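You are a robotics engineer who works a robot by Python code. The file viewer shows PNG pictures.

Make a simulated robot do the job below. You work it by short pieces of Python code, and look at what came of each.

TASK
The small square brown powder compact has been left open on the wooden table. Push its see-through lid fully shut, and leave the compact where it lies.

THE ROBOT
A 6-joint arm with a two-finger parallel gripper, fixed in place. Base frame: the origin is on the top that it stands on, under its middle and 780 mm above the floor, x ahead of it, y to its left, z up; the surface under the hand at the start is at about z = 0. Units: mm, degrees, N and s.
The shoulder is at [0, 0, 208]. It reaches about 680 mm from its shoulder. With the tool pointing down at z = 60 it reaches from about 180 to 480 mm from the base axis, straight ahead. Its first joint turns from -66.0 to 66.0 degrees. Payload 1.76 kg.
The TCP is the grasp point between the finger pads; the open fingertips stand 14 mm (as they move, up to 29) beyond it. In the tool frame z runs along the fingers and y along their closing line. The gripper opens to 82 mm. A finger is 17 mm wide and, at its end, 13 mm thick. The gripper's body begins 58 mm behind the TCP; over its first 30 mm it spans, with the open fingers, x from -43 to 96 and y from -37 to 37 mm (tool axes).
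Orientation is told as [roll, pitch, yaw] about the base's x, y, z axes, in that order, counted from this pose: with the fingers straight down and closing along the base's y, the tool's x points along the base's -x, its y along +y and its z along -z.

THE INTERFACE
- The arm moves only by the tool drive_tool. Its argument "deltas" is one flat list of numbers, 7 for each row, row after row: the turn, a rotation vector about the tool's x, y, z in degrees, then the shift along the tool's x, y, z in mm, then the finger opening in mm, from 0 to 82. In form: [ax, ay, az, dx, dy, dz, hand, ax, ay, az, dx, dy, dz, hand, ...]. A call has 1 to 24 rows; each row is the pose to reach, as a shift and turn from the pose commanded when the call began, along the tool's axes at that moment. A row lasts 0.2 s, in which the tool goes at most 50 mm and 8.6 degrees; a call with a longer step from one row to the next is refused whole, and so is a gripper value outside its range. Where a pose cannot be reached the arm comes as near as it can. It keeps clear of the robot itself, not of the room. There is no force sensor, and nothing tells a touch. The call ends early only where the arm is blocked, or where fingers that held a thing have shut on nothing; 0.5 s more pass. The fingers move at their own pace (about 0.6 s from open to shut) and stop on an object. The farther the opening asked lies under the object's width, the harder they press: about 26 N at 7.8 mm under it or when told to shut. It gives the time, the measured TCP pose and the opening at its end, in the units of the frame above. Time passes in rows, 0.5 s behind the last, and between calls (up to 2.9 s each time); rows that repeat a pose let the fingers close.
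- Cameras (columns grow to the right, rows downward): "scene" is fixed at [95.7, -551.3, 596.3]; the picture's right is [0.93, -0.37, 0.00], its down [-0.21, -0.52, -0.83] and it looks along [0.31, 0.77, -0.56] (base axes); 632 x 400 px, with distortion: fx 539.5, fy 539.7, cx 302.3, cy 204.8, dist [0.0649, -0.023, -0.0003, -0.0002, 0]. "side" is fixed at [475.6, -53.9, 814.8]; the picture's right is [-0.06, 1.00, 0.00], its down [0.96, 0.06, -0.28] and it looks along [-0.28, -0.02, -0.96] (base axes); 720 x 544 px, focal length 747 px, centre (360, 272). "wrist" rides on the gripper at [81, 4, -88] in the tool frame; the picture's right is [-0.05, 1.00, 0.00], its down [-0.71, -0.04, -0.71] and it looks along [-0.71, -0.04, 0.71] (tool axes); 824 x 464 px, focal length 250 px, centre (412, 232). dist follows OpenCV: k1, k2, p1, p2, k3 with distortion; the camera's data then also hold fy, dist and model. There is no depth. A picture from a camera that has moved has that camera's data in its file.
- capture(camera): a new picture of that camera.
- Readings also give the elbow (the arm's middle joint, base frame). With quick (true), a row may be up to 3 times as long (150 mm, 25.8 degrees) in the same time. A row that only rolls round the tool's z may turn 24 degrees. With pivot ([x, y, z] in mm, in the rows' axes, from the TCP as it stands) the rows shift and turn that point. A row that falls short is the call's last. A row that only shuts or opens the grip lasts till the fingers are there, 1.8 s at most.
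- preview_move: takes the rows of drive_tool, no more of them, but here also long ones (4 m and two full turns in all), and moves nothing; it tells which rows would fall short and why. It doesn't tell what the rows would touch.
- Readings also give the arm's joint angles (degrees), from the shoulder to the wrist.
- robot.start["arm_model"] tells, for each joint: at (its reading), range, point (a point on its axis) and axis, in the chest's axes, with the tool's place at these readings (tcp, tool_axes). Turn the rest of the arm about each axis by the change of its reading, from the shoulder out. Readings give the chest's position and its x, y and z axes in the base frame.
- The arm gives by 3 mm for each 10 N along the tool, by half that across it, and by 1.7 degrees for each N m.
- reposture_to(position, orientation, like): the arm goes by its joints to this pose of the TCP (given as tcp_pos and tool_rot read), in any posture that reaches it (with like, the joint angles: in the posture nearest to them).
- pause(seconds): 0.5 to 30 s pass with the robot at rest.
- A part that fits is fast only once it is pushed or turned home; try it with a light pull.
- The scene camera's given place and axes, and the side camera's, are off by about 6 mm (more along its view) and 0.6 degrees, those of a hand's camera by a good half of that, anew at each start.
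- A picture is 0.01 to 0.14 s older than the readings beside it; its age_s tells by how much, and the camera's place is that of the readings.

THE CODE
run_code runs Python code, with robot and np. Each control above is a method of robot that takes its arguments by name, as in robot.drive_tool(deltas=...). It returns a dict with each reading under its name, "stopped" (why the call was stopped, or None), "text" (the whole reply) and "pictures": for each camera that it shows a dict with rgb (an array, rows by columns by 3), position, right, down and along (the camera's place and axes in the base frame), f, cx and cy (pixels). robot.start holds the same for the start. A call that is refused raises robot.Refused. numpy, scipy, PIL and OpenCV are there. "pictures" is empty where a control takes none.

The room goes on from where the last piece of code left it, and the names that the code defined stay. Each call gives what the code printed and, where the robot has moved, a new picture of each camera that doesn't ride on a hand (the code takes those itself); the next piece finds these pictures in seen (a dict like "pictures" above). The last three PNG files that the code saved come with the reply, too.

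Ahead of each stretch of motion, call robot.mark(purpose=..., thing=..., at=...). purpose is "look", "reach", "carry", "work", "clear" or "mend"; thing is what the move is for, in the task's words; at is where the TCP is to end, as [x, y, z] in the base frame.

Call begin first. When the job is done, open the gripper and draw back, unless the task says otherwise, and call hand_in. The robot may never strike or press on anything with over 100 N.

Request:
begin()

```text
The code runs in /workdir/runs/start0.
clock: 0.0
tcp_pos: [193.7, -192.8, 235.7]
tool_rot: [0.0, 0.0, 0.0]
gripper_width: 81.5
joint angles: [44.9, -0.5, 0.0, 98.1, 0.0, 82.4, -44.9]
elbow: [15.7, -18.1, 439.7]
chest position: [-0.9, -0.2, 208.4]
chest axes: [[1.0, 0.0, 0.0], [0.0, 1.0, 0.0], [0.0, 0.0, 1.0]]
at 0 s; pictures: scene, side
```

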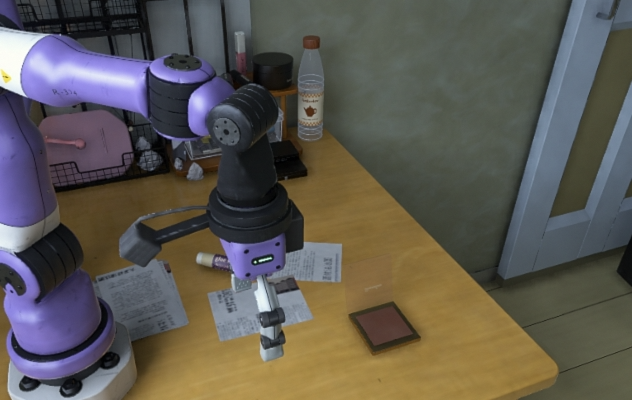

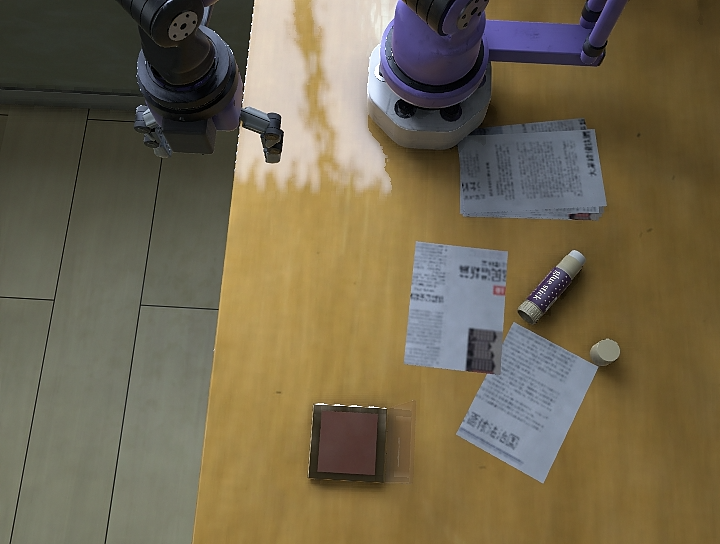

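```python
from PIL import Image
import cv2
print(robot.start.keys())
print(robot.start['text'])
print(robot.start['arm_model'])
P=robot.start['pictures']
for k,v in P.items(): print(k,{a:b for a,b in v.items() if a!='rgb'})
def crop(pic,x0,y0,x1,y1,s,name):
    im=Image.fromarray(pic['rgb'][y0:y1,x0:x1]).resize(((x1-x0)*s,(y1-y0)*s),Image.BICUBIC); im.save(name)
crop(P['scene'],320,240,450,370,7,'a.png')
crop(P['side'],290,380,440,510,7,'b.png')
w=robot.capture(camera='wrist')
print(w['text'])
print({a:b for a,b in w['pictures']['wrist'].items() if a!='rgb'})
Image.fromarray(w['pictures']['wrist']['rgb']).save('c.png')
```

```text
dict_keys(['stopped', 'text', 'clock', 'tcp_pos', 'tool_rot', 'gripper_width', 'joint angles', 'elbow', 'chest position', 'chest axes', 'pictures', 'arm_model'])
clock: 0.0
tcp_pos: [193.7, -192.8, 235.7]
tool_rot: [0.0, 0.0, 0.0]
gripper_width: 81.5
joint angles: [44.9, -0.5, 0.0, 98.1, 0.0, 82.4, -44.9]
elbow: [15.7, -18.1, 439.7]
chest position: [-0.9, -0.2, 208.4]
chest axes: [[1.0, 0.0, 0.0], [0.0, 1.0, 0.0], [0.0, 0.0, 1.0]]
{'at': [44.87, -0.51, 0.0, 98.12, -0.01, 82.39, -44.86], 'range': [[-64.0, 64.0], [-84.0, 118.0], [0.0, 0.0], [2.0, 147.0], [-84.0, 84.0], [-115.0, 115.0], [-172.0, 172.0]], 'point': [[0.0, 0.0, -108.0], [0.0, 0.0, 0.0], [-0.4, 0.4, 69.1], [16.1, -16.0, 230.6], [157.5, -156.8, 228.9], [193.8, -192.9, 222.1], [193.8, -192.9, 161.1]], 'axis': [[0.0, 0.0, -1.0], [0.7055, 0.7087, 0.0], [0.0, 0.0, 0.0], [0.7055, 0.7087, 0.0], [-0.0939, 0.0935, -0.9912], [0.7054, 0.7088, 0.0], [0.0, 0.0, -1.0]], 'slides': [False, False, False, False, False, False, False], 'tcp': [193.8, -192.9, 27.7], 'tool_axes': [[-1.0, 0.0, 0.0], [0.0, 1.0, 0.0], [0.0, 0.0, -1.0]]}
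scene {'position': array([  95.7, -551.3,  596.3]), 'right': array([ 0.9278, -0.3731,  0.    ]), 'down': array([-0.2084, -0.5182, -0.8294]), 'along': array([ 0.3095,  0.7695, -0.5586]), 'f': 539.5, 'cx': 302.3, 'cy': 204.8, 'fy': 539.7, 'dist': array([ 0.0649, -0.023 , -0.0003, -0.0002,  0.    ]), 'model': 'radial', 'age_s': 0.118}
wrist {'position': array([ 114.2, -189.5,  323.1]), 'right': array([5.310e-02, 9.986e-01, 2.000e-04]), 'down': array([ 0.7072, -0.0378,  0.706 ]), 'along': array([ 0.705 , -0.0374, -0.7082]), 'f': 250.1, 'cx': 412.0, 'cy': 232.0, 'age_s': 0.114}
side {'position': array([475.6, -53.9, 814.8]), 'right': array([-0.0619,  0.9981,  0.    ]), 'down': array([ 0.9575,  0.0594, -0.2821]), 'along': array([-0.2816, -0.0175, -0.9594]), 'f': 747.3, 'cx': 360.0, 'cy': 272.0, 'age_s': 0.092}
taken
{'position': array([ 114.2, -189.5,  323.1]), 'right': array([5.310e-02, 9.986e-01, 2.000e-04]), 'down': array([ 0.7072, -0.0378,  0.706 ]), 'along': array([ 0.705 , -0.0374, -0.7082]), 'f': 250.1, 'cx': 412.0, 'cy': 232.0, 'age_s': 0.116}
at 3 s; pictures: a.png, b.png, c.png
```

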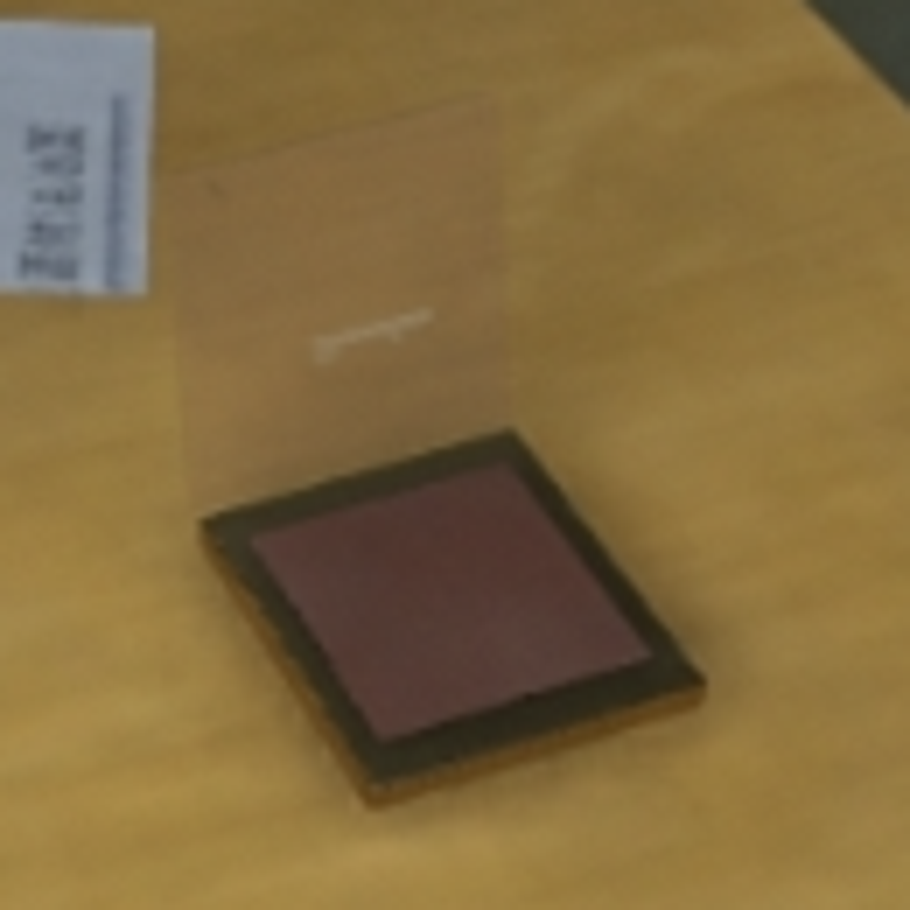

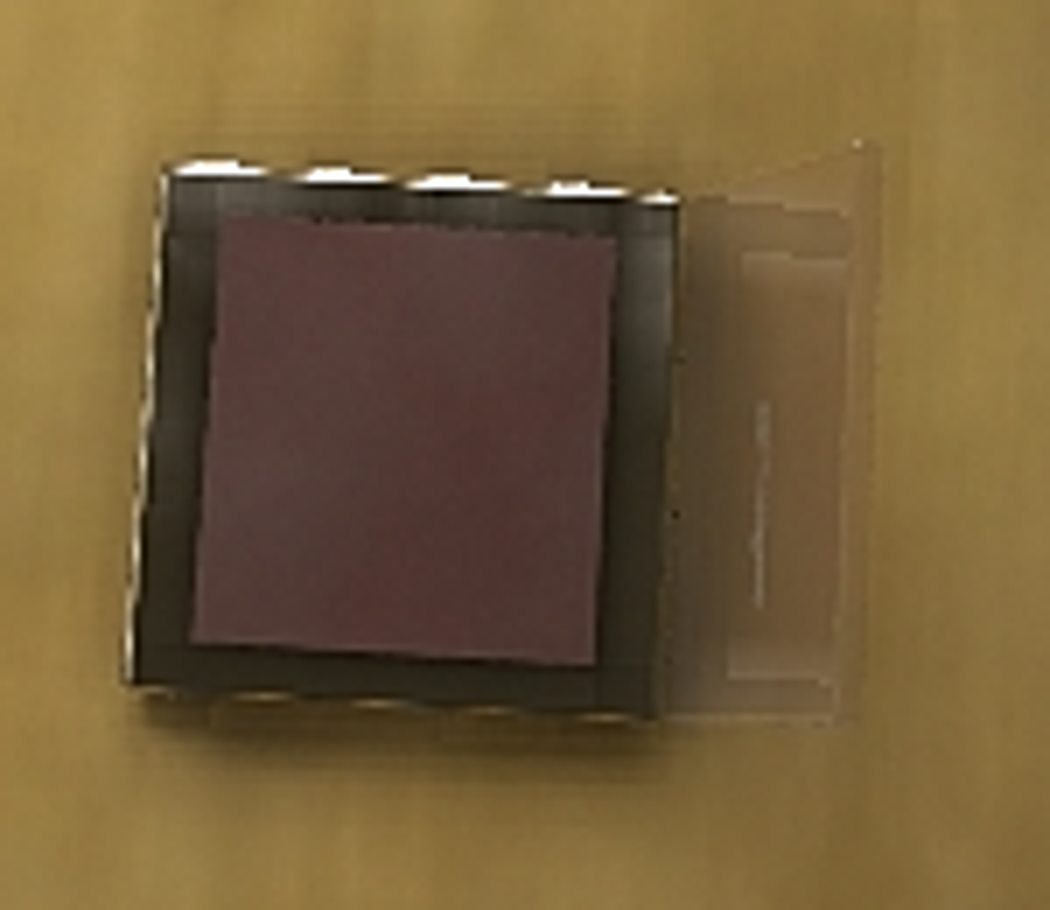

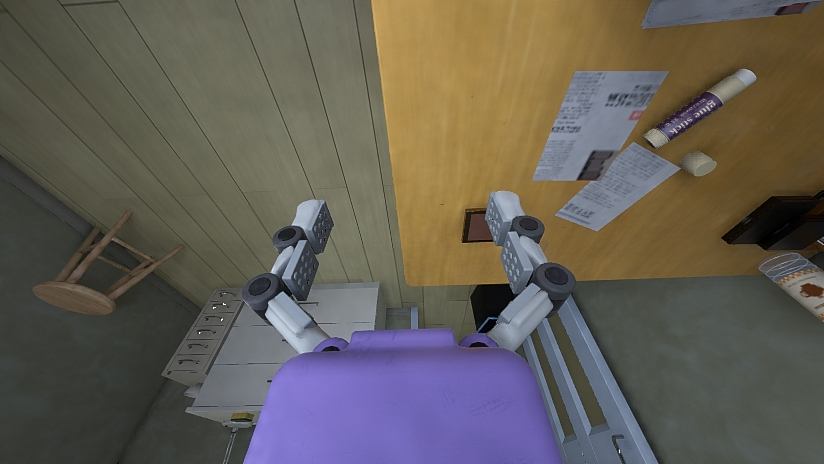

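```python
def ray(pic,u,v):
    if 'dist' in pic:
        K=np.array([[pic['f'],0,pic['cx']],[0,pic['fy'],pic['cy']],[0,0,1]])
        x,y=cv2.undistortPoints(np.array([[[u,v]]],float),K,np.array(pic['dist']))[0,0]
    else:
        x=(u-pic['cx'])/pic['f']; y=(v-pic['cy'])/pic['f']
    d=pic['right']*x+pic['down']*y+pic['along']
    return np.array(pic['position'],float),d/np.linalg.norm(d)
def proj(pic,p):
    q=np.array(p,float)-pic['position']
    x,y=q@pic['right']/(q@pic['along']),q@pic['down']/(q@pic['along'])
    if 'dist' in pic:
        k1,k2,p1,p2,k3=pic['dist']; r2=x*x+y*y; s=1+k1*r2+k2*r2*r2
        x,y=x*s+2*p1*x*y+p2*(r2+2*x*x),y*s+p1*(r2+2*y*y)+2*p2*x*y
    return np.array([pic['cx']+pic['f']*x,pic['cy']+pic.get('fy',pic['f'])*y])
def tri(rays):
    A=np.zeros((3,3));b=np.zeros(3)
    for o,d in rays:
        M=np.eye(3)-np.outer(d,d);A+=M;b+=M@o
    p=np.linalg.solve(A,b)
    return p,[np.linalg.norm(np.cross(p-o,d)) for o,d in rays]
def onz(r,z):
    o,d=r; return o+d*(z-o[2])/d[2]
sa=lambda x,y:(320+(x+.5)/7-.5,240+(y+.5)/7-.5)
sb=lambda x,y:(290+(x+.5)/7-.5,380+(y+.5)/7-.5)
pts={'hinge_near':((199,524),(682,198)),'hinge_far':((513,427),(660,718)),'front_near':((368,786),(165,168)),'front_far':((707,682),(128,686)),
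'lid_near':((167,179),(880,146)),'lid_far':((494,92),(857,723)),
'pan1':((251,540),(617,238)),'pan2':((504,462),(594,665)),'pan3':((380,742),(223,216)),'pan4':((652,657),(193,640))}
for k,(a,b) in pts.items():
    r1=ray(P['scene'],*sa(*a)); r2=ray(P['side'],*sb(*b))
    p,e=tri([r1,r2]); print(k,p.round(1),np.round(e,1),onz(r1,8).round(1),onz(r2,8).round(1))
print('paper')
for a,b in [((341.5,244),(598,366)),((341,282),(543,483)),((219,340),(405,364))]:
    r1=ray(P['scene'],*a); r2=ray(P['side'],*b)
    p,e=tri([r1,r2]); print(p.round(1),np.round(e,1),onz(r1,0).round(1),onz(r2,0).round(1))
crop(P['scene'],180,220,360,380,6,'a.png')
crop(P['side'],390,220,630,500,4,'b.png')
crop(P['wrist'],430,50,700,300,4,'c.png')
```

```text
hinge_near [384.2 -28.5  -5.8] [2.7 2.7] [375.6 -38.8   8. ] [388.  -30.5   8. ]
hinge_far [462.4 -28.   -5.1] [2.4 2.4] [452.6 -37.9   8. ] [464.5 -29.8   8. ]
front_near [ 384.1 -108.3   -4.1] [3.7 3.7] [ 375.4 -115.     8. ] [ 388.3 -109.6    8. ]
front_far [ 462.5 -108.2   -5.3] [2.7 2.7] [ 452.2 -116.5    8. ] [ 464.8 -109.     8. ]
lid_near [384.2  -3.7  72.8] [2.2 2.2] [418.1  65.9   8. ] [378.2  -0.6   8. ]
lid_far [462.8  -3.7  73.1] [1.9 1.9] [506.9  65.7   8. ] [463.4  -0.5   8. ]
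pan1 [391.4 -38.5  -3.9] [2.4 2.4] [383.8 -47.1   8. ] [394.6 -40.    8. ]
pan2 [454.9 -38.   -4.1] [2.9 2.9] [445.3 -46.6   8. ] [457.5 -40.    8. ]
pan3 [391.2 -99.   -3.8] [3.2 3.2] [ 383. -106.    8.] [ 395.  -100.2    8. ]
pan4 [455.1 -98.9  -4.5] [2.8 2.8] [ 445.4 -106.6    8. ] [457.6 -99.9   8. ]
paper
[383.9 136.3  48.7] [63.2 63.2] [444.3 127.9   0. ] [327.5 198.2   0. ]
[ 457.2  161.3 -120.3] [6.7 6.7] [400.6  37.7   0. ] [454.9 137.2   0. ]
[259.3  15.3 -64.5] [71.6 71.6] [185.4  -7.7   0. ] [338.4 -13.    0. ]
at 3 s; pictures: a.png, b.png, c.png
```

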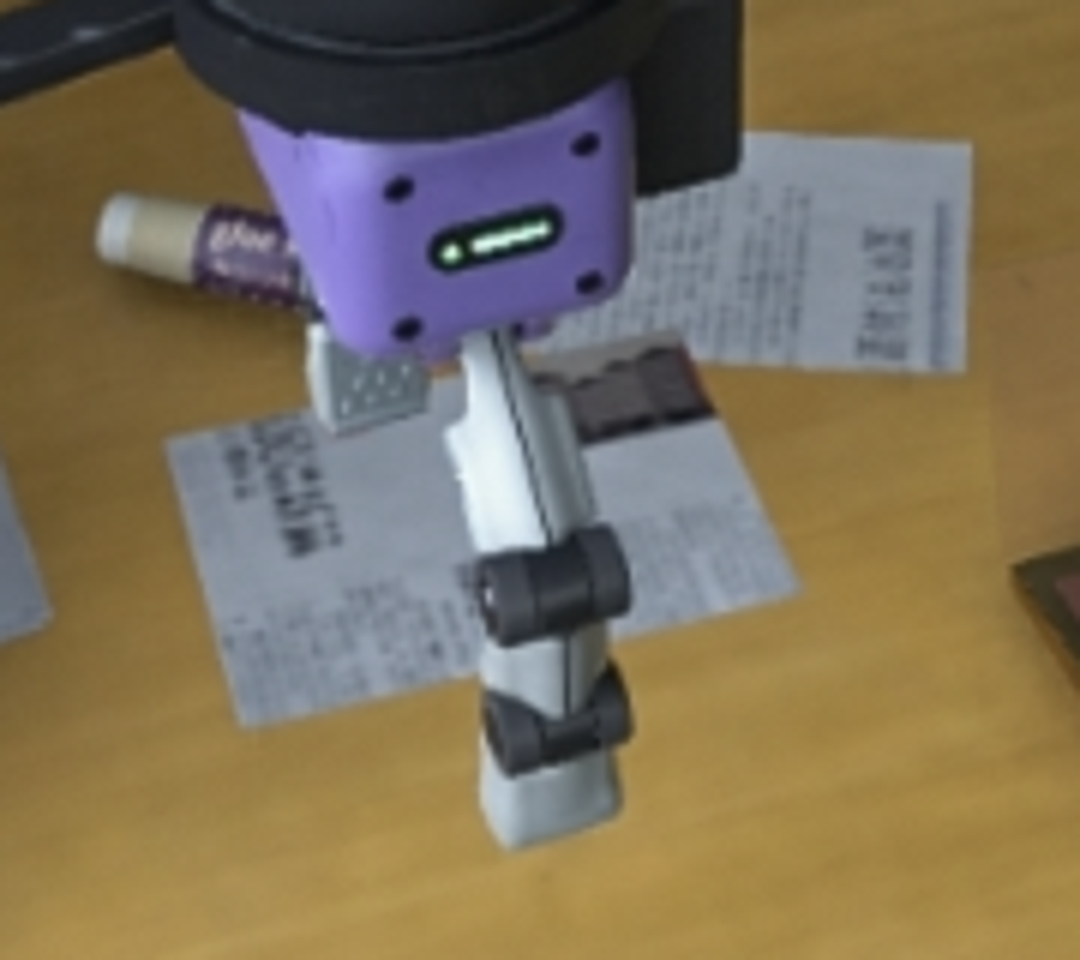

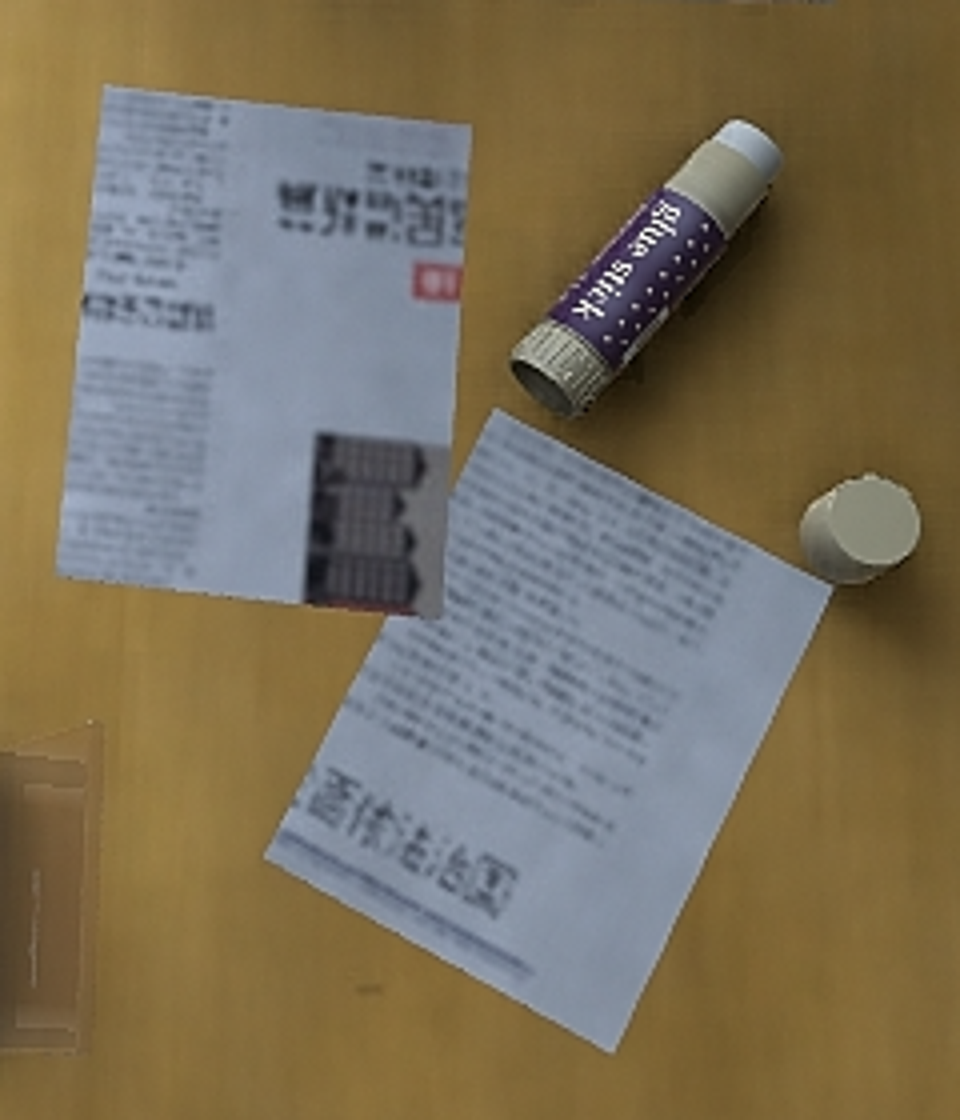

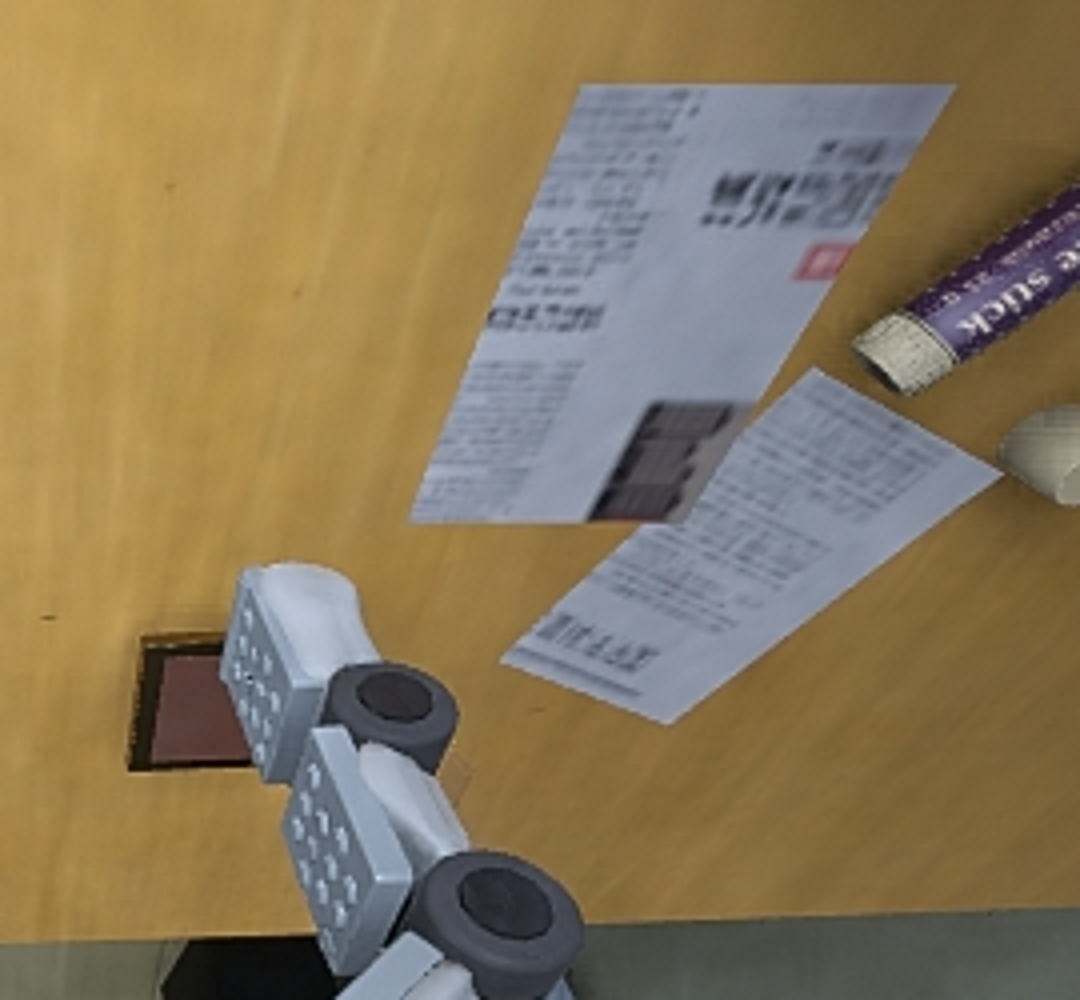

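```python
from scipy.optimize import least_squares
from scipy.spatial.transform import Rotation as Rot
mk=lambda x0,y0,s:(lambda x,y:(x0+(x+.5)/s-.5,y0+(y+.5)/s-.5))
c1=mk(180,220,6);c2=mk(390,220,4);c3=mk(430,50,4)
obs={
'A1':{'side':c2(104,85),'wrist':c3(582,85),'scene':c1(241,727)},
'A2':{'side':c2(472,125),'wrist':c3(957,85),'scene':c1(165,440)},
'A3':{'side':c2(56,576),'wrist':c3(410,522),'scene':c1(802,592)},
'A4':{'side':c2(442,618),'wrist':c3(682,522),'scene':c1(677,330)},
'B1':{'side':c2(264,856),'wrist':c3(499,661),'scene':c1(966,373)},
'B2':{'side':c2(613,1053),'wrist':c3(669,724),'scene':c1(972,143)},
'B3':{'side':c2(496,408),'wrist':c3(815,367)},
'B4':{'side':c2(834,589),'wrist':c3(1003,473)},
}
flat=list(obs)
for k,(a,b) in pts.items(): obs[k]={'scene':sa(*a),'side':sb(*b)}
obs['front_far']['wrist']=c3(128,771);obs['pan3']['wrist']=c3(165,657);obs['pan4']['wrist']=c3(152,762)
cams={k:P[k] for k in ['scene','side','wrist']}
def adj(pic,x):
    R=Rot.from_rotvec(np.radians(x[3:6])).as_matrix()
    q=dict(pic);q['position']=pic['position']+x[:3]
    for a in ['right','down','along']: q[a]=R@pic[a]
    return q
def BA(obs,cams,off=0.5):
    names=list(obs);cn=list(cams)
    x0=np.concatenate([np.zeros(6*len(cn))]+[tri([ray(cams[c],*uv) for c,uv in obs[n].items()])[0] for n in names])
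    def res(x):
        r=[];C={}
        for i,c in enumerate(cn):
            C[c]=adj(cams[c],x[6*i:6*i+6]); s=0.55 if c.startswith('wrist') else 1
            r+=list(x[6*i:6*i+3]/(4.5*s))+list(x[6*i+3:6*i+6]/(0.4*s))
        for j,n in enumerate(names):
            p=x[6*len(cn)+3*j:][:3]
            for c,uv in obs[n].items(): r+=list((proj(C[c],p)-np.array(uv)-off)/0.5)
            if n in flat: r.append((p[2]-0.5)/0.5)
        return np.array(r)
    s=least_squares(res,x0)
    cov=np.linalg.inv(s.jac.T@s.jac); sd=np.sqrt(np.diag(cov))
    print('cost',s.cost)
    for i,c in enumerate(cn): print(c,s.x[6*i:6*i+6].round(2))
    out={}
    for j,n in enumerate(names): out[n]=s.x[6*len(cn)+3*j:][:3]; print(n,out[n].round(1),sd[6*len(cn)+3*j:][:3].round(1))
    return out,{c:s.x[6*i:6*i+6] for i,c in enumerate(cn)}
X,CX=BA(obs,cams)
```

```text
cost 8.396439821816008
scene [ 4.17 -0.44  1.44  0.02 -0.42  0.29]
side [-0.84 -1.71 -1.56 -0.17  0.22 -0.24]
wrist [-1.01  0.65  0.77  0.21  0.07 -0.06]
A1 [192.5  -9.4   0.6] [2.4 2.6 0.5]
A2 [198.5  95.8   0.4] [2.5 2.9 0.5]
A3 [334.9 -17.1   0.5] [2.5 2.7 0.5]
A4 [340.8  87.5   0.4] [2.6 2.9 0.4]
B1 [407.2  41.    0.8] [2.6 2.8 0.5]
B2 [452.2 133.    0.5] [2.8 3.1 0.5]
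B3 [280.9 102.7   0.4] [2.6 2.9 0.5]
B4 [326.4 194.8   0.4] [2.7 3.2 0.5]
hinge_near [384.6 -33.5   5.7] [2.6 2.7 1.3]
hinge_far [461.3 -33.3   7.5] [2.7 2.7 1.4]
front_near [ 384.4 -112.3    7.7] [2.5 2.6 1.3]
front_far [ 461.3 -112.5    7.5] [2.7 2.6 1.2]
lid_near [384.5  -8.6  82.7] [2.5 2.6 1.3]
lid_far [461.7  -9.1  84. ] [2.6 2.6 1.4]
pan1 [391.6 -43.3   7.7] [2.6 2.7 1.3]
pan2 [454.1 -43.3   8.4] [2.7 2.7 1.4]
pan3 [ 391.4 -103.2    7.9] [2.5 2.6 1.1]
pan4 [ 454.1 -103.1    8.6] [2.6 2.6 1.2]
at 3 s; pictures: none, as the robot has not moved
```

```python
cmd=np.array([193.8,-192.9,235.9])
T=np.diag([-1.,1.,-1.])
def rows(path,hand):
    hand=np.broadcast_to(hand,(len(path),))
    out=[]
    for p,h in zip(path,hand): out+=[0,0,0]+list(T@(np.array(p,float)-cmd))+[float(h)]
    return [float(v) for v in out]
def go(path,hand):
    global cmd
    r=robot.drive_tool(deltas=rows(path,hand))
    print(r['text'])
    cmd=np.array(path[-1],float) if r['stopped'] is None else np.array(r['tcp_pos'],float)
    return r
def ease(n):
    t=np.arange(1,n+1)/n; return t*t*(3-2*t)
def bez(ctrl,ts):
    out=[]
    for t in ts:
        c=np.array(ctrl,float)
        while len(c)>1: c=c[:-1]*(1-t)+c[1:]*t
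        out.append(c[0])
    return out
goal=np.array([423,20,128.])
path=bez([cmd,[290,-95,225],[415,15,185],goal],ease(13))
print(np.round(np.linalg.norm(np.diff([cmd]+path,axis=0),axis=1),1))
pv=robot.preview_move(deltas=rows(path+[[423,15,100],[423,-40,100],[423,-100,38],[410,-105,130]],0))
print(pv['text'])
```

```text
[ 7.  19.7 30.5 38.9 44.2 45.7 43.3 37.4 29.5 21.3 14.2  8.4  2.9]
every row is in reach
at 6 s; pictures: scene, side
```

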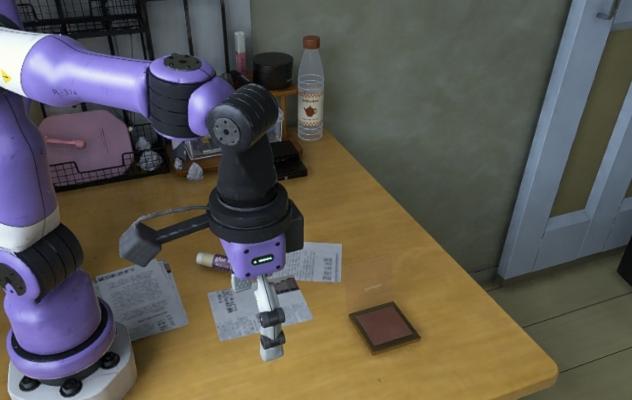

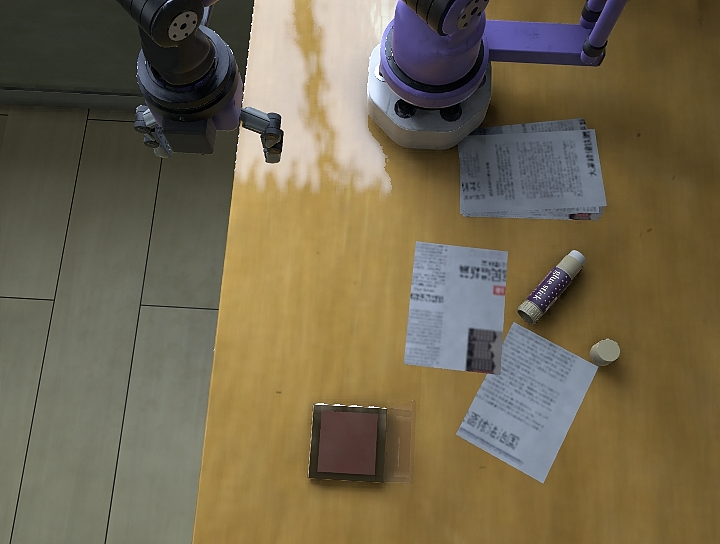

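```python
robot.mark(purpose='reach',thing='see-through lid of the powder compact',at=[423,20,128])
r=go(path,np.clip(np.linspace(70,-70,13),0,82)*(np.linspace(70,-70,13)>15))
W1=robot.capture(camera='wrist')['pictures']['wrist']
S1=robot.capture(camera='scene')['pictures']['scene']
Image.fromarray(W1['rgb']).save('a.png')
crop(W1,230,100,490,330,4,'b.png')
crop(S1,300,190,460,370,6,'c.png')
```

```text
clock: 9.5
tcp_pos: [423.4, 20.1, 128.0]
tool_rot: [0.0, 0.1, 0.0]
gripper_width: 0.0
joint angles: [-2.8, 43.2, 0.0, 60.7, 0.0, 76.2, 2.8]
elbow: [175.7, 10.5, 358.4]
joints allow a turn about the tool's z of: [170.0, -170.0]
chest position: [-0.9, -0.2, 208.4]
chest axes: [[1.0, 0.0, 0.0], [0.0, 1.0, 0.0], [0.0, 0.0, 1.0]]
at 10 s; pictures: scene, side, a.png, b.png, c.png
```

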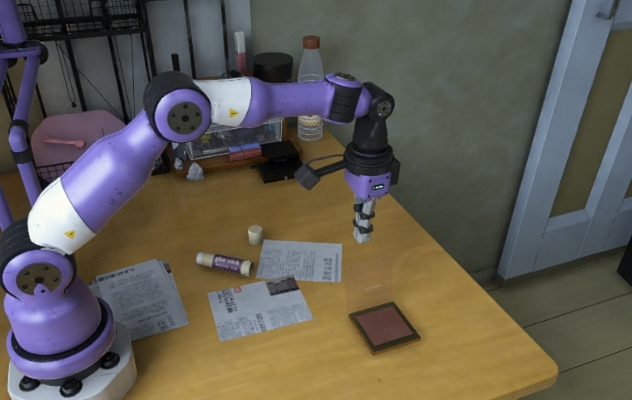

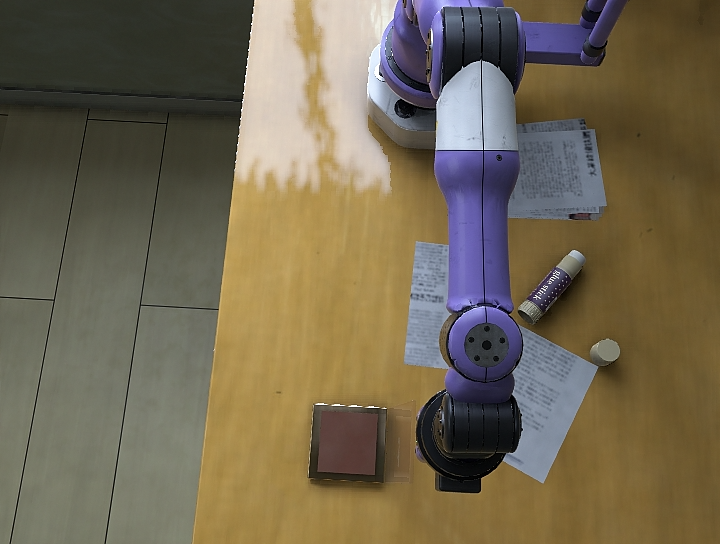

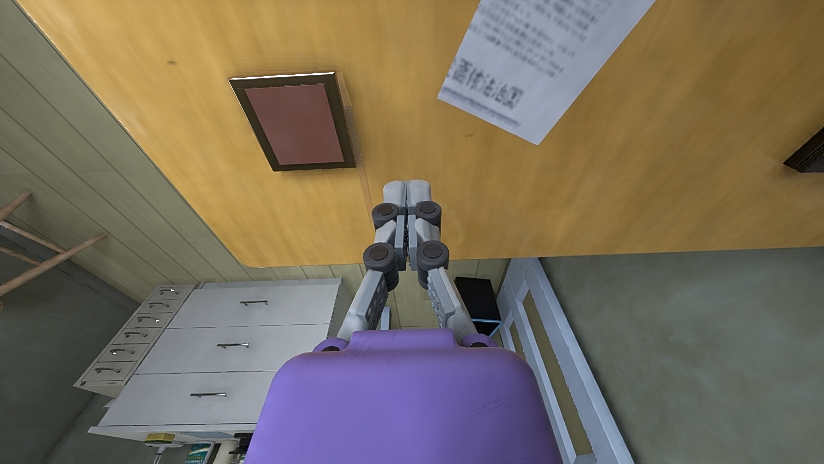

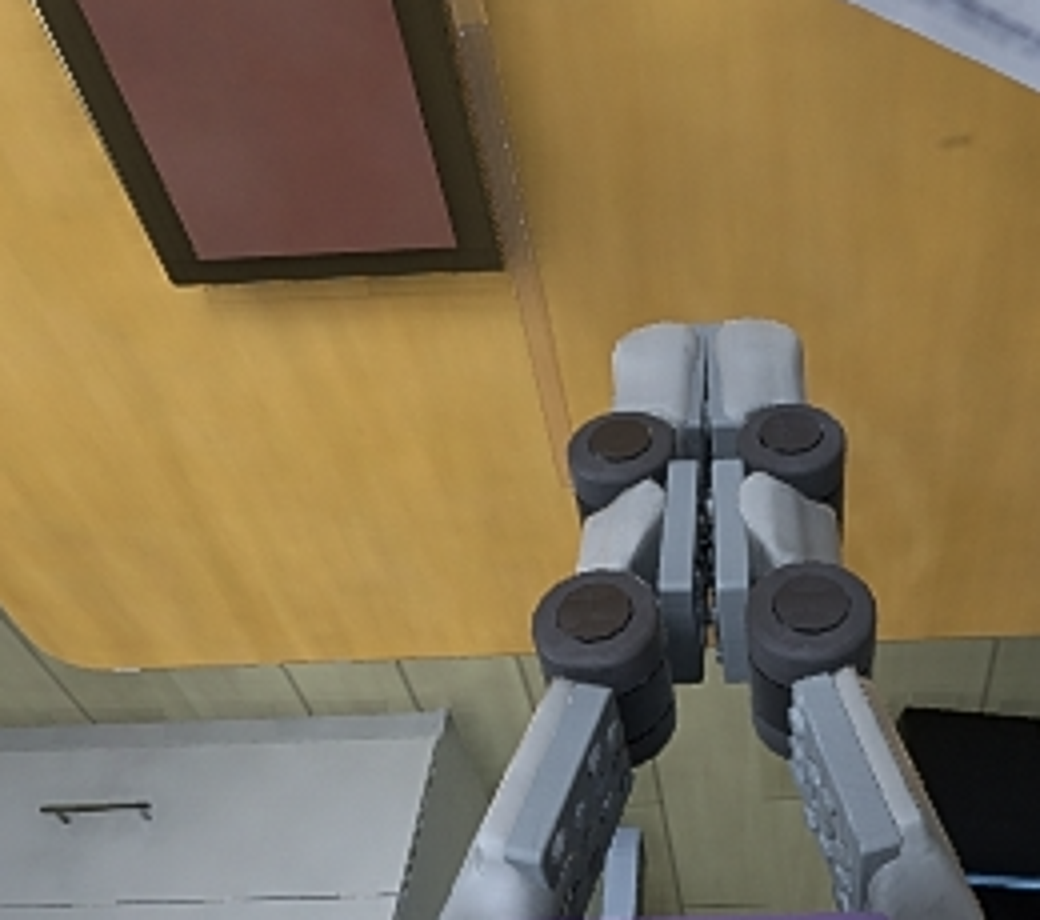

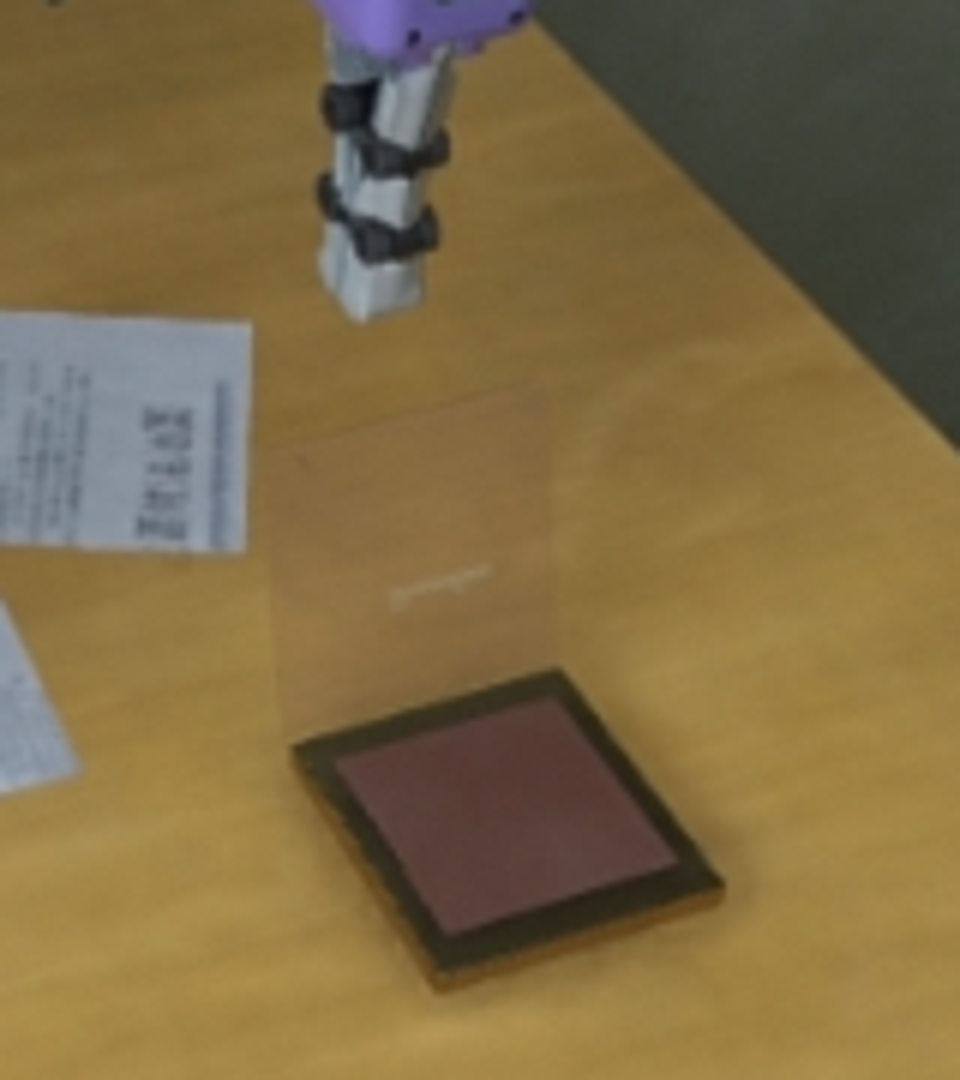

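```python
crop(W1,215,55,395,235,6,'a.png')
crop(W1,420,70,560,160,6,'b.png')
print({a:b for a,b in W1.items() if a!='rgb'})
crop(S1,340,205,390,255,16,'c.png')
```

```text
{'position': array([343.4,  24.3, 216.1]), 'right': array([ 0.0529,  0.9986, -0.    ]), 'down': array([ 0.7081, -0.0376,  0.7051]), 'along': array([ 0.7041, -0.0373, -0.7091]), 'f': 250.1, 'cx': 412.0, 'cy': 232.0, 'age_s': 0.116}
at 10 s; pictures: a.png, b.png, c.png
```

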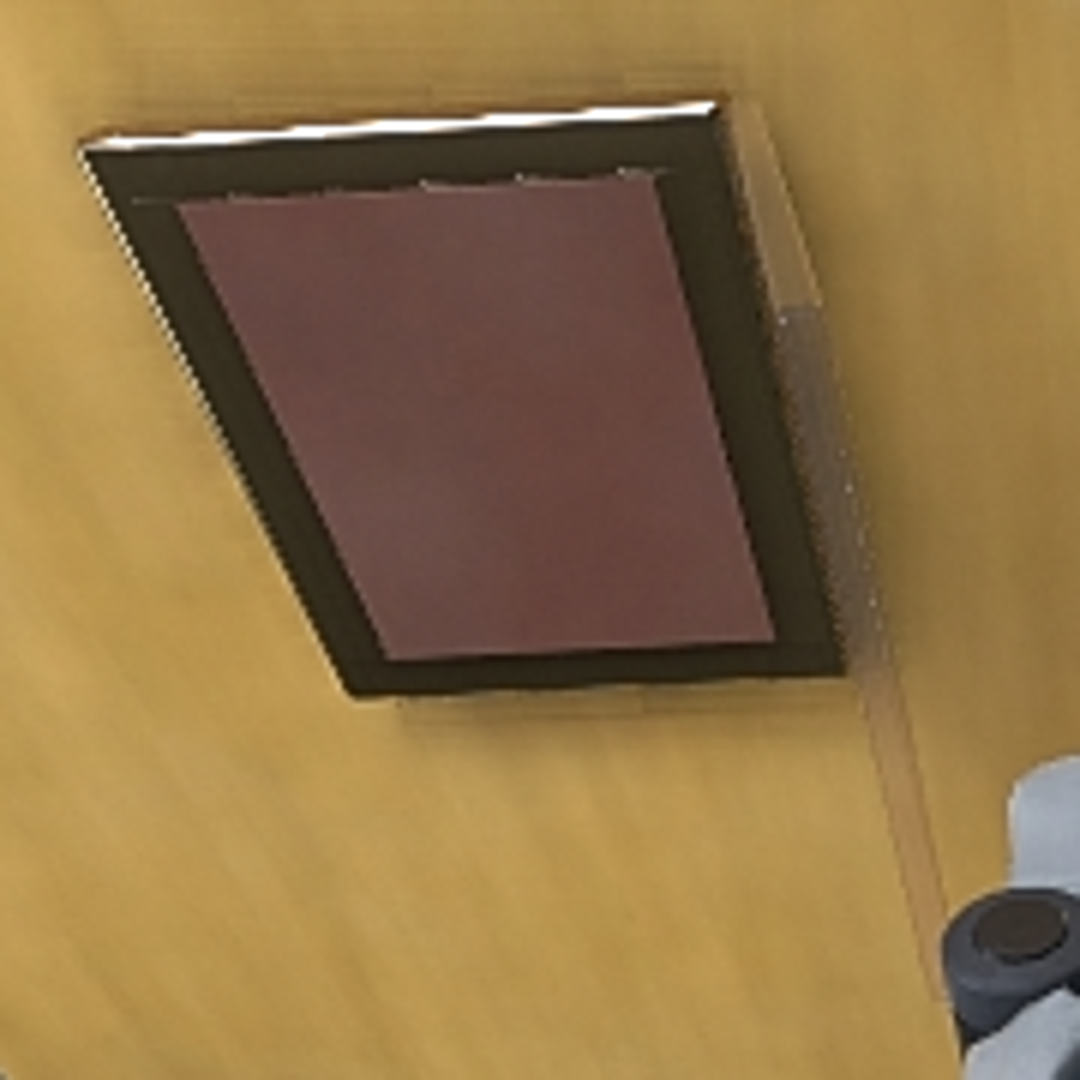

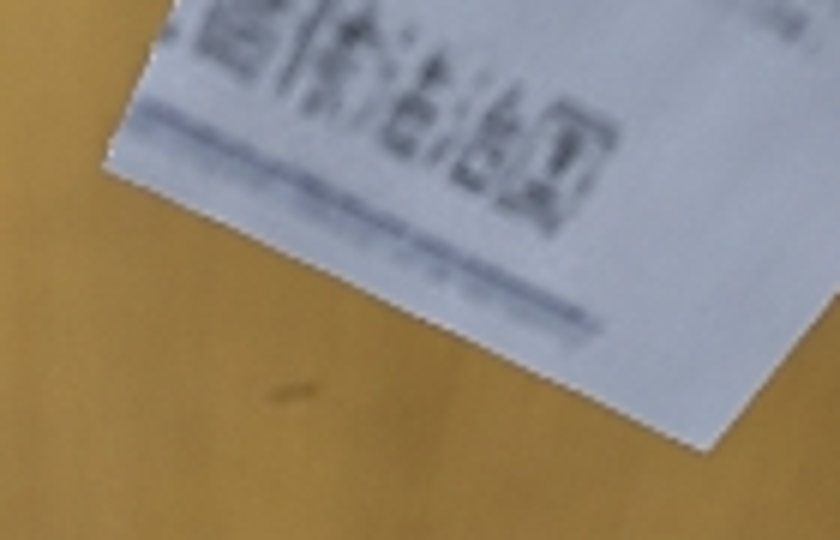

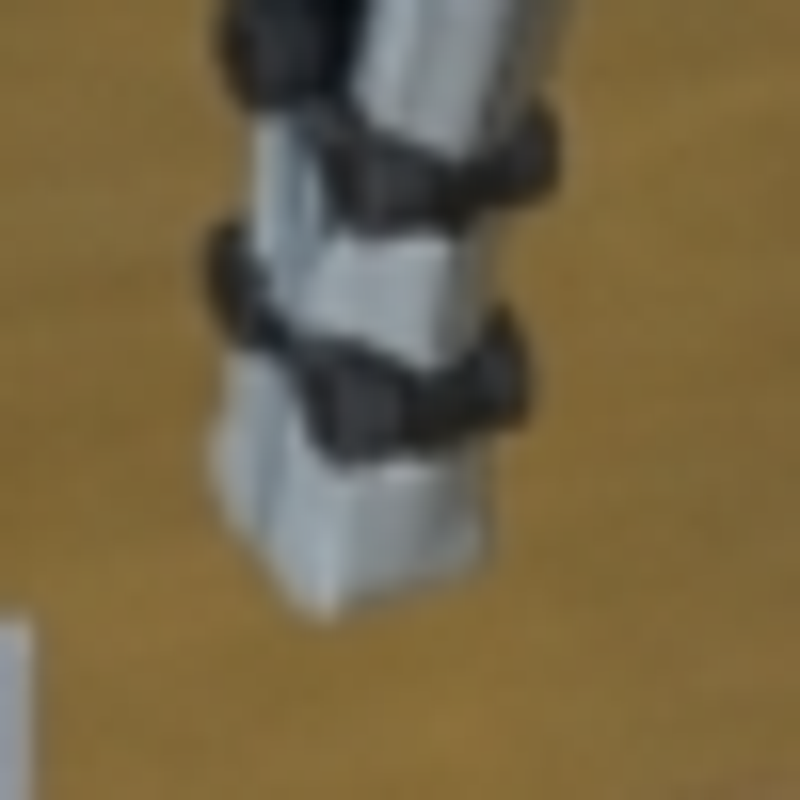

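```python
d1=mk(215,55,6);d2=mk(420,70,6);d3=mk(340,205,16);d4=mk(230,100,4)
for k,uv in {'front_near':(80,147),'hinge_near':(720,107),'hinge_far':(848,675),'front_far':(349,700),'pan1':(653,177),'pan2':(775,640),'pan3':(178,206),'pan4':(390,661),'lid_near':(815,306)}.items(): obs[k]['wrist1']=d1(*uv)
obs['B1']['wrist1']=d2(102,167);obs['B2']['wrist1']=d2(708,455)
cams['wrist1']=W1
tcp1=np.array([423.4,20.1,128.0])
names=list(obs)
def mkC(x):
    return {'scene':adj(cams['scene'],x[0:6]),'side':adj(cams['side'],x[6:12]),'wrist':adj(cams['wrist'],x[12:18]),'wrist1':adj(cams['wrist1'],x[12:18])}
def res(x,off):
    C=mkC(x);r=[]
    for i,s in enumerate([1,1,.55]): r+=list(x[6*i:6*i+3]/(4.5*s))+list(x[6*i+3:6*i+6]/(0.4*s))
    L,hw,zt=x[18:21]
    r+=[(hw-12)/1.5,zt/0.7]
    r+=list((proj(C['scene'],tcp1+[-8,-hw,-L])-np.array(d3(322,622))-off)/.7)
    r+=list((proj(C['scene'],tcp1+[8,-hw,-L])-np.array(d3(490,568))-off)/.7)
    r+=list((proj(C['wrist1'],tcp1+[-8.5,0,-L])-np.array(d4(706,322))-off)/1.)
    t0=np.array([193.7,-192.8,235.7])
    r+=list((proj(C['scene'],t0+[-8,-40.75-hw,-14])-np.array(c1(508,852))-off)/1.)
    r+=list((proj(C['scene'],t0+[8,-40.75-hw,-14])-np.array(c1(622,815))-off)/1.)
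    for j,n in enumerate(names):
        p=x[21+3*j:][:3]
        for c,uv in obs[n].items(): r+=list((proj(C[c],p)-np.array(uv)-off)/(1.2 if n.startswith('lid') else 0.5))
        if n in flat: r.append((p[2]-0.5-zt)/0.3)
    return np.array(r)
for off in (0,0.5):
    s=least_squares(res,np.concatenate([np.zeros(18),[20,12,0]]+[X[n] for n in names]),args=(off,))
    sd=np.sqrt(np.diag(np.linalg.inv(s.jac.T@s.jac)))
    print(off,s.cost,s.x[:21].round(2),sd[18:21].round(2),s.fun[18:30].round(1))
    X2={n:s.x[21+3*j:][:3] for j,n in enumerate(names)}
    for j,n in enumerate(names):
        if n not in flat: print(n,X2[n].round(1),sd[21+3*j:][:3].round(1))
xs=s.x
```

```text
0 15.287165867841459 [-1.900e-01 -3.800e-01  9.200e-01  9.000e-02 -5.400e-01  1.500e-01
 -2.740e+00 -1.010e+00  1.010e+00 -2.000e-02  1.300e-01 -3.000e-01
 -2.770e+00  2.030e+00  1.280e+00  4.000e-01  6.000e-02 -2.000e-02
  2.429e+01  1.217e+01 -2.100e-01] [1.34 1.13 0.66] [ 0.1 -0.3  0.1 -0.2 -1.3  1.3  0.1  0.9  0.5 -0.3 -1.2  0.5]
hinge_near [383.3 -31.1   5.4] [0.9 0.7 1.2]
hinge_far [459.9 -31.2   7.3] [0.9 0.7 1.2]
front_near [ 383.  -110.     6.7] [0.9 0.8 1.1]
front_far [ 459.7 -110.7    7.3] [1.  0.7 1.1]
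lid_near [382.7  -6.2  82.2] [1.  0.8 1.8]
lid_far [460.5  -6.7  83.9] [1.3 1.3 2.7]
pan1 [390.  -40.9   7.2] [0.9 0.7 1.1]
pan2 [452.8 -41.    8. ] [0.9 0.7 1.2]
pan3 [ 389.9 -101.1    7.3] [0.9 0.7 1. ]
pan4 [ 452.8 -101.     8.1] [1.  0.7 1.1]
0.5 15.127359209658206 [-2.900e-01  1.000e-02  6.900e-01  1.400e-01 -5.500e-01  1.800e-01
 -2.900e+00 -9.000e-01  5.700e-01 -5.000e-02  1.600e-01 -2.900e-01
 -2.700e+00  1.830e+00  9.000e-01  3.700e-01  1.300e-01 -4.000e-02
  2.437e+01  1.203e+01 -1.900e-01] [1.34 1.13 0.66] [ 0.  -0.3  0.1 -0.1 -1.3  1.3  0.2  0.9  0.5 -0.3 -1.2  0.5]
hinge_near [383.3 -31.    5.5] [0.9 0.7 1.2]
hinge_far [459.9 -31.    7.4] [0.9 0.7 1.2]
front_near [ 383.  -109.9    6.8] [0.9 0.8 1.1]
front_far [ 459.7 -110.5    7.4] [1.  0.7 1.1]
lid_near [382.7  -6.2  82.2] [1.  0.8 1.8]
lid_far [460.4  -6.6  83.9] [1.3 1.3 2.7]
pan1 [390.1 -40.8   7.3] [0.9 0.7 1.1]
pan2 [452.8 -40.8   8.1] [0.9 0.7 1.2]
pan3 [ 389.9 -100.9    7.4] [0.9 0.7 1. ]
pan4 [ 452.8 -100.8    8.2] [1.  0.7 1.1]
at 10 s; pictures: none, as the robot has not moved
```

```python
H=np.array([-31,7.5]);L=25.;hw=12.5;xc=421.3
def arc(th,r=68,t=3.5):
    a=np.radians(th);c=H+r*np.array([-np.cos(a),np.sin(a)])+t*np.array([np.sin(a),np.cos(a)])
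    return np.array([xc,c[0]+hw,c[1]+L])
path=[[422.7,19.8,124],[422.1,19,115],[421.6,17,106.5],[xc,13,101.8],[xc,8,100.5],[xc,3,100.5],[xc,-2.5,100.5],[xc,-8.5,100.5]]+[arc(t) for t in (90,84,78,72,66,60,55)]
print(np.round(path,1))
robot.mark(purpose='work',thing='see-through lid of the powder compact',at=[float(v) for v in arc(55)])
r=go(path,0)
W2=robot.capture(camera='wrist')['pictures']['wrist']
S2=robot.capture(camera='scene')['pictures']['scene']
crop(W2,280,60,560,300,4,'b.png')
crop(S2,300,210,460,380,6,'c.png')
```

```text
[[422.7  19.8 124. ]
 [422.1  19.  115. ]
 [421.6  17.  106.5]
 [421.3  13.  101.8]
 [421.3   8.  100.5]
 [421.3   3.  100.5]
 [421.3  -2.5 100.5]
 [421.3  -8.5 100.5]
 [421.3 -15.  100.5]
 [421.3 -22.1 100.5]
 [421.3 -29.2  99.7]
 [421.3 -36.2  98.3]
 [421.3 -43.   96. ]
 [421.3 -49.5  93.1]
 [421.3 -54.6  90.2]]
clock: 13.6
tcp_pos: [420.7, -55.2, 88.8]
tool_rot: [0.1, 0.0, 0.0]
gripper_width: 0.0
joint angles: [7.5, 46.0, 0.0, 65.0, -0.1, 69.1, -7.4]
elbow: [180.8, -21.3, 350.0]
joints allow a turn about the tool's z of: [180.0, -160.0]
chest position: [-0.9, -0.2, 208.4]
chest axes: [[1.0, 0.0, 0.0], [0.0, 1.0, 0.0], [0.0, 0.0, 1.0]]
at 14 s; pictures: scene, side, b.png, c.png
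```

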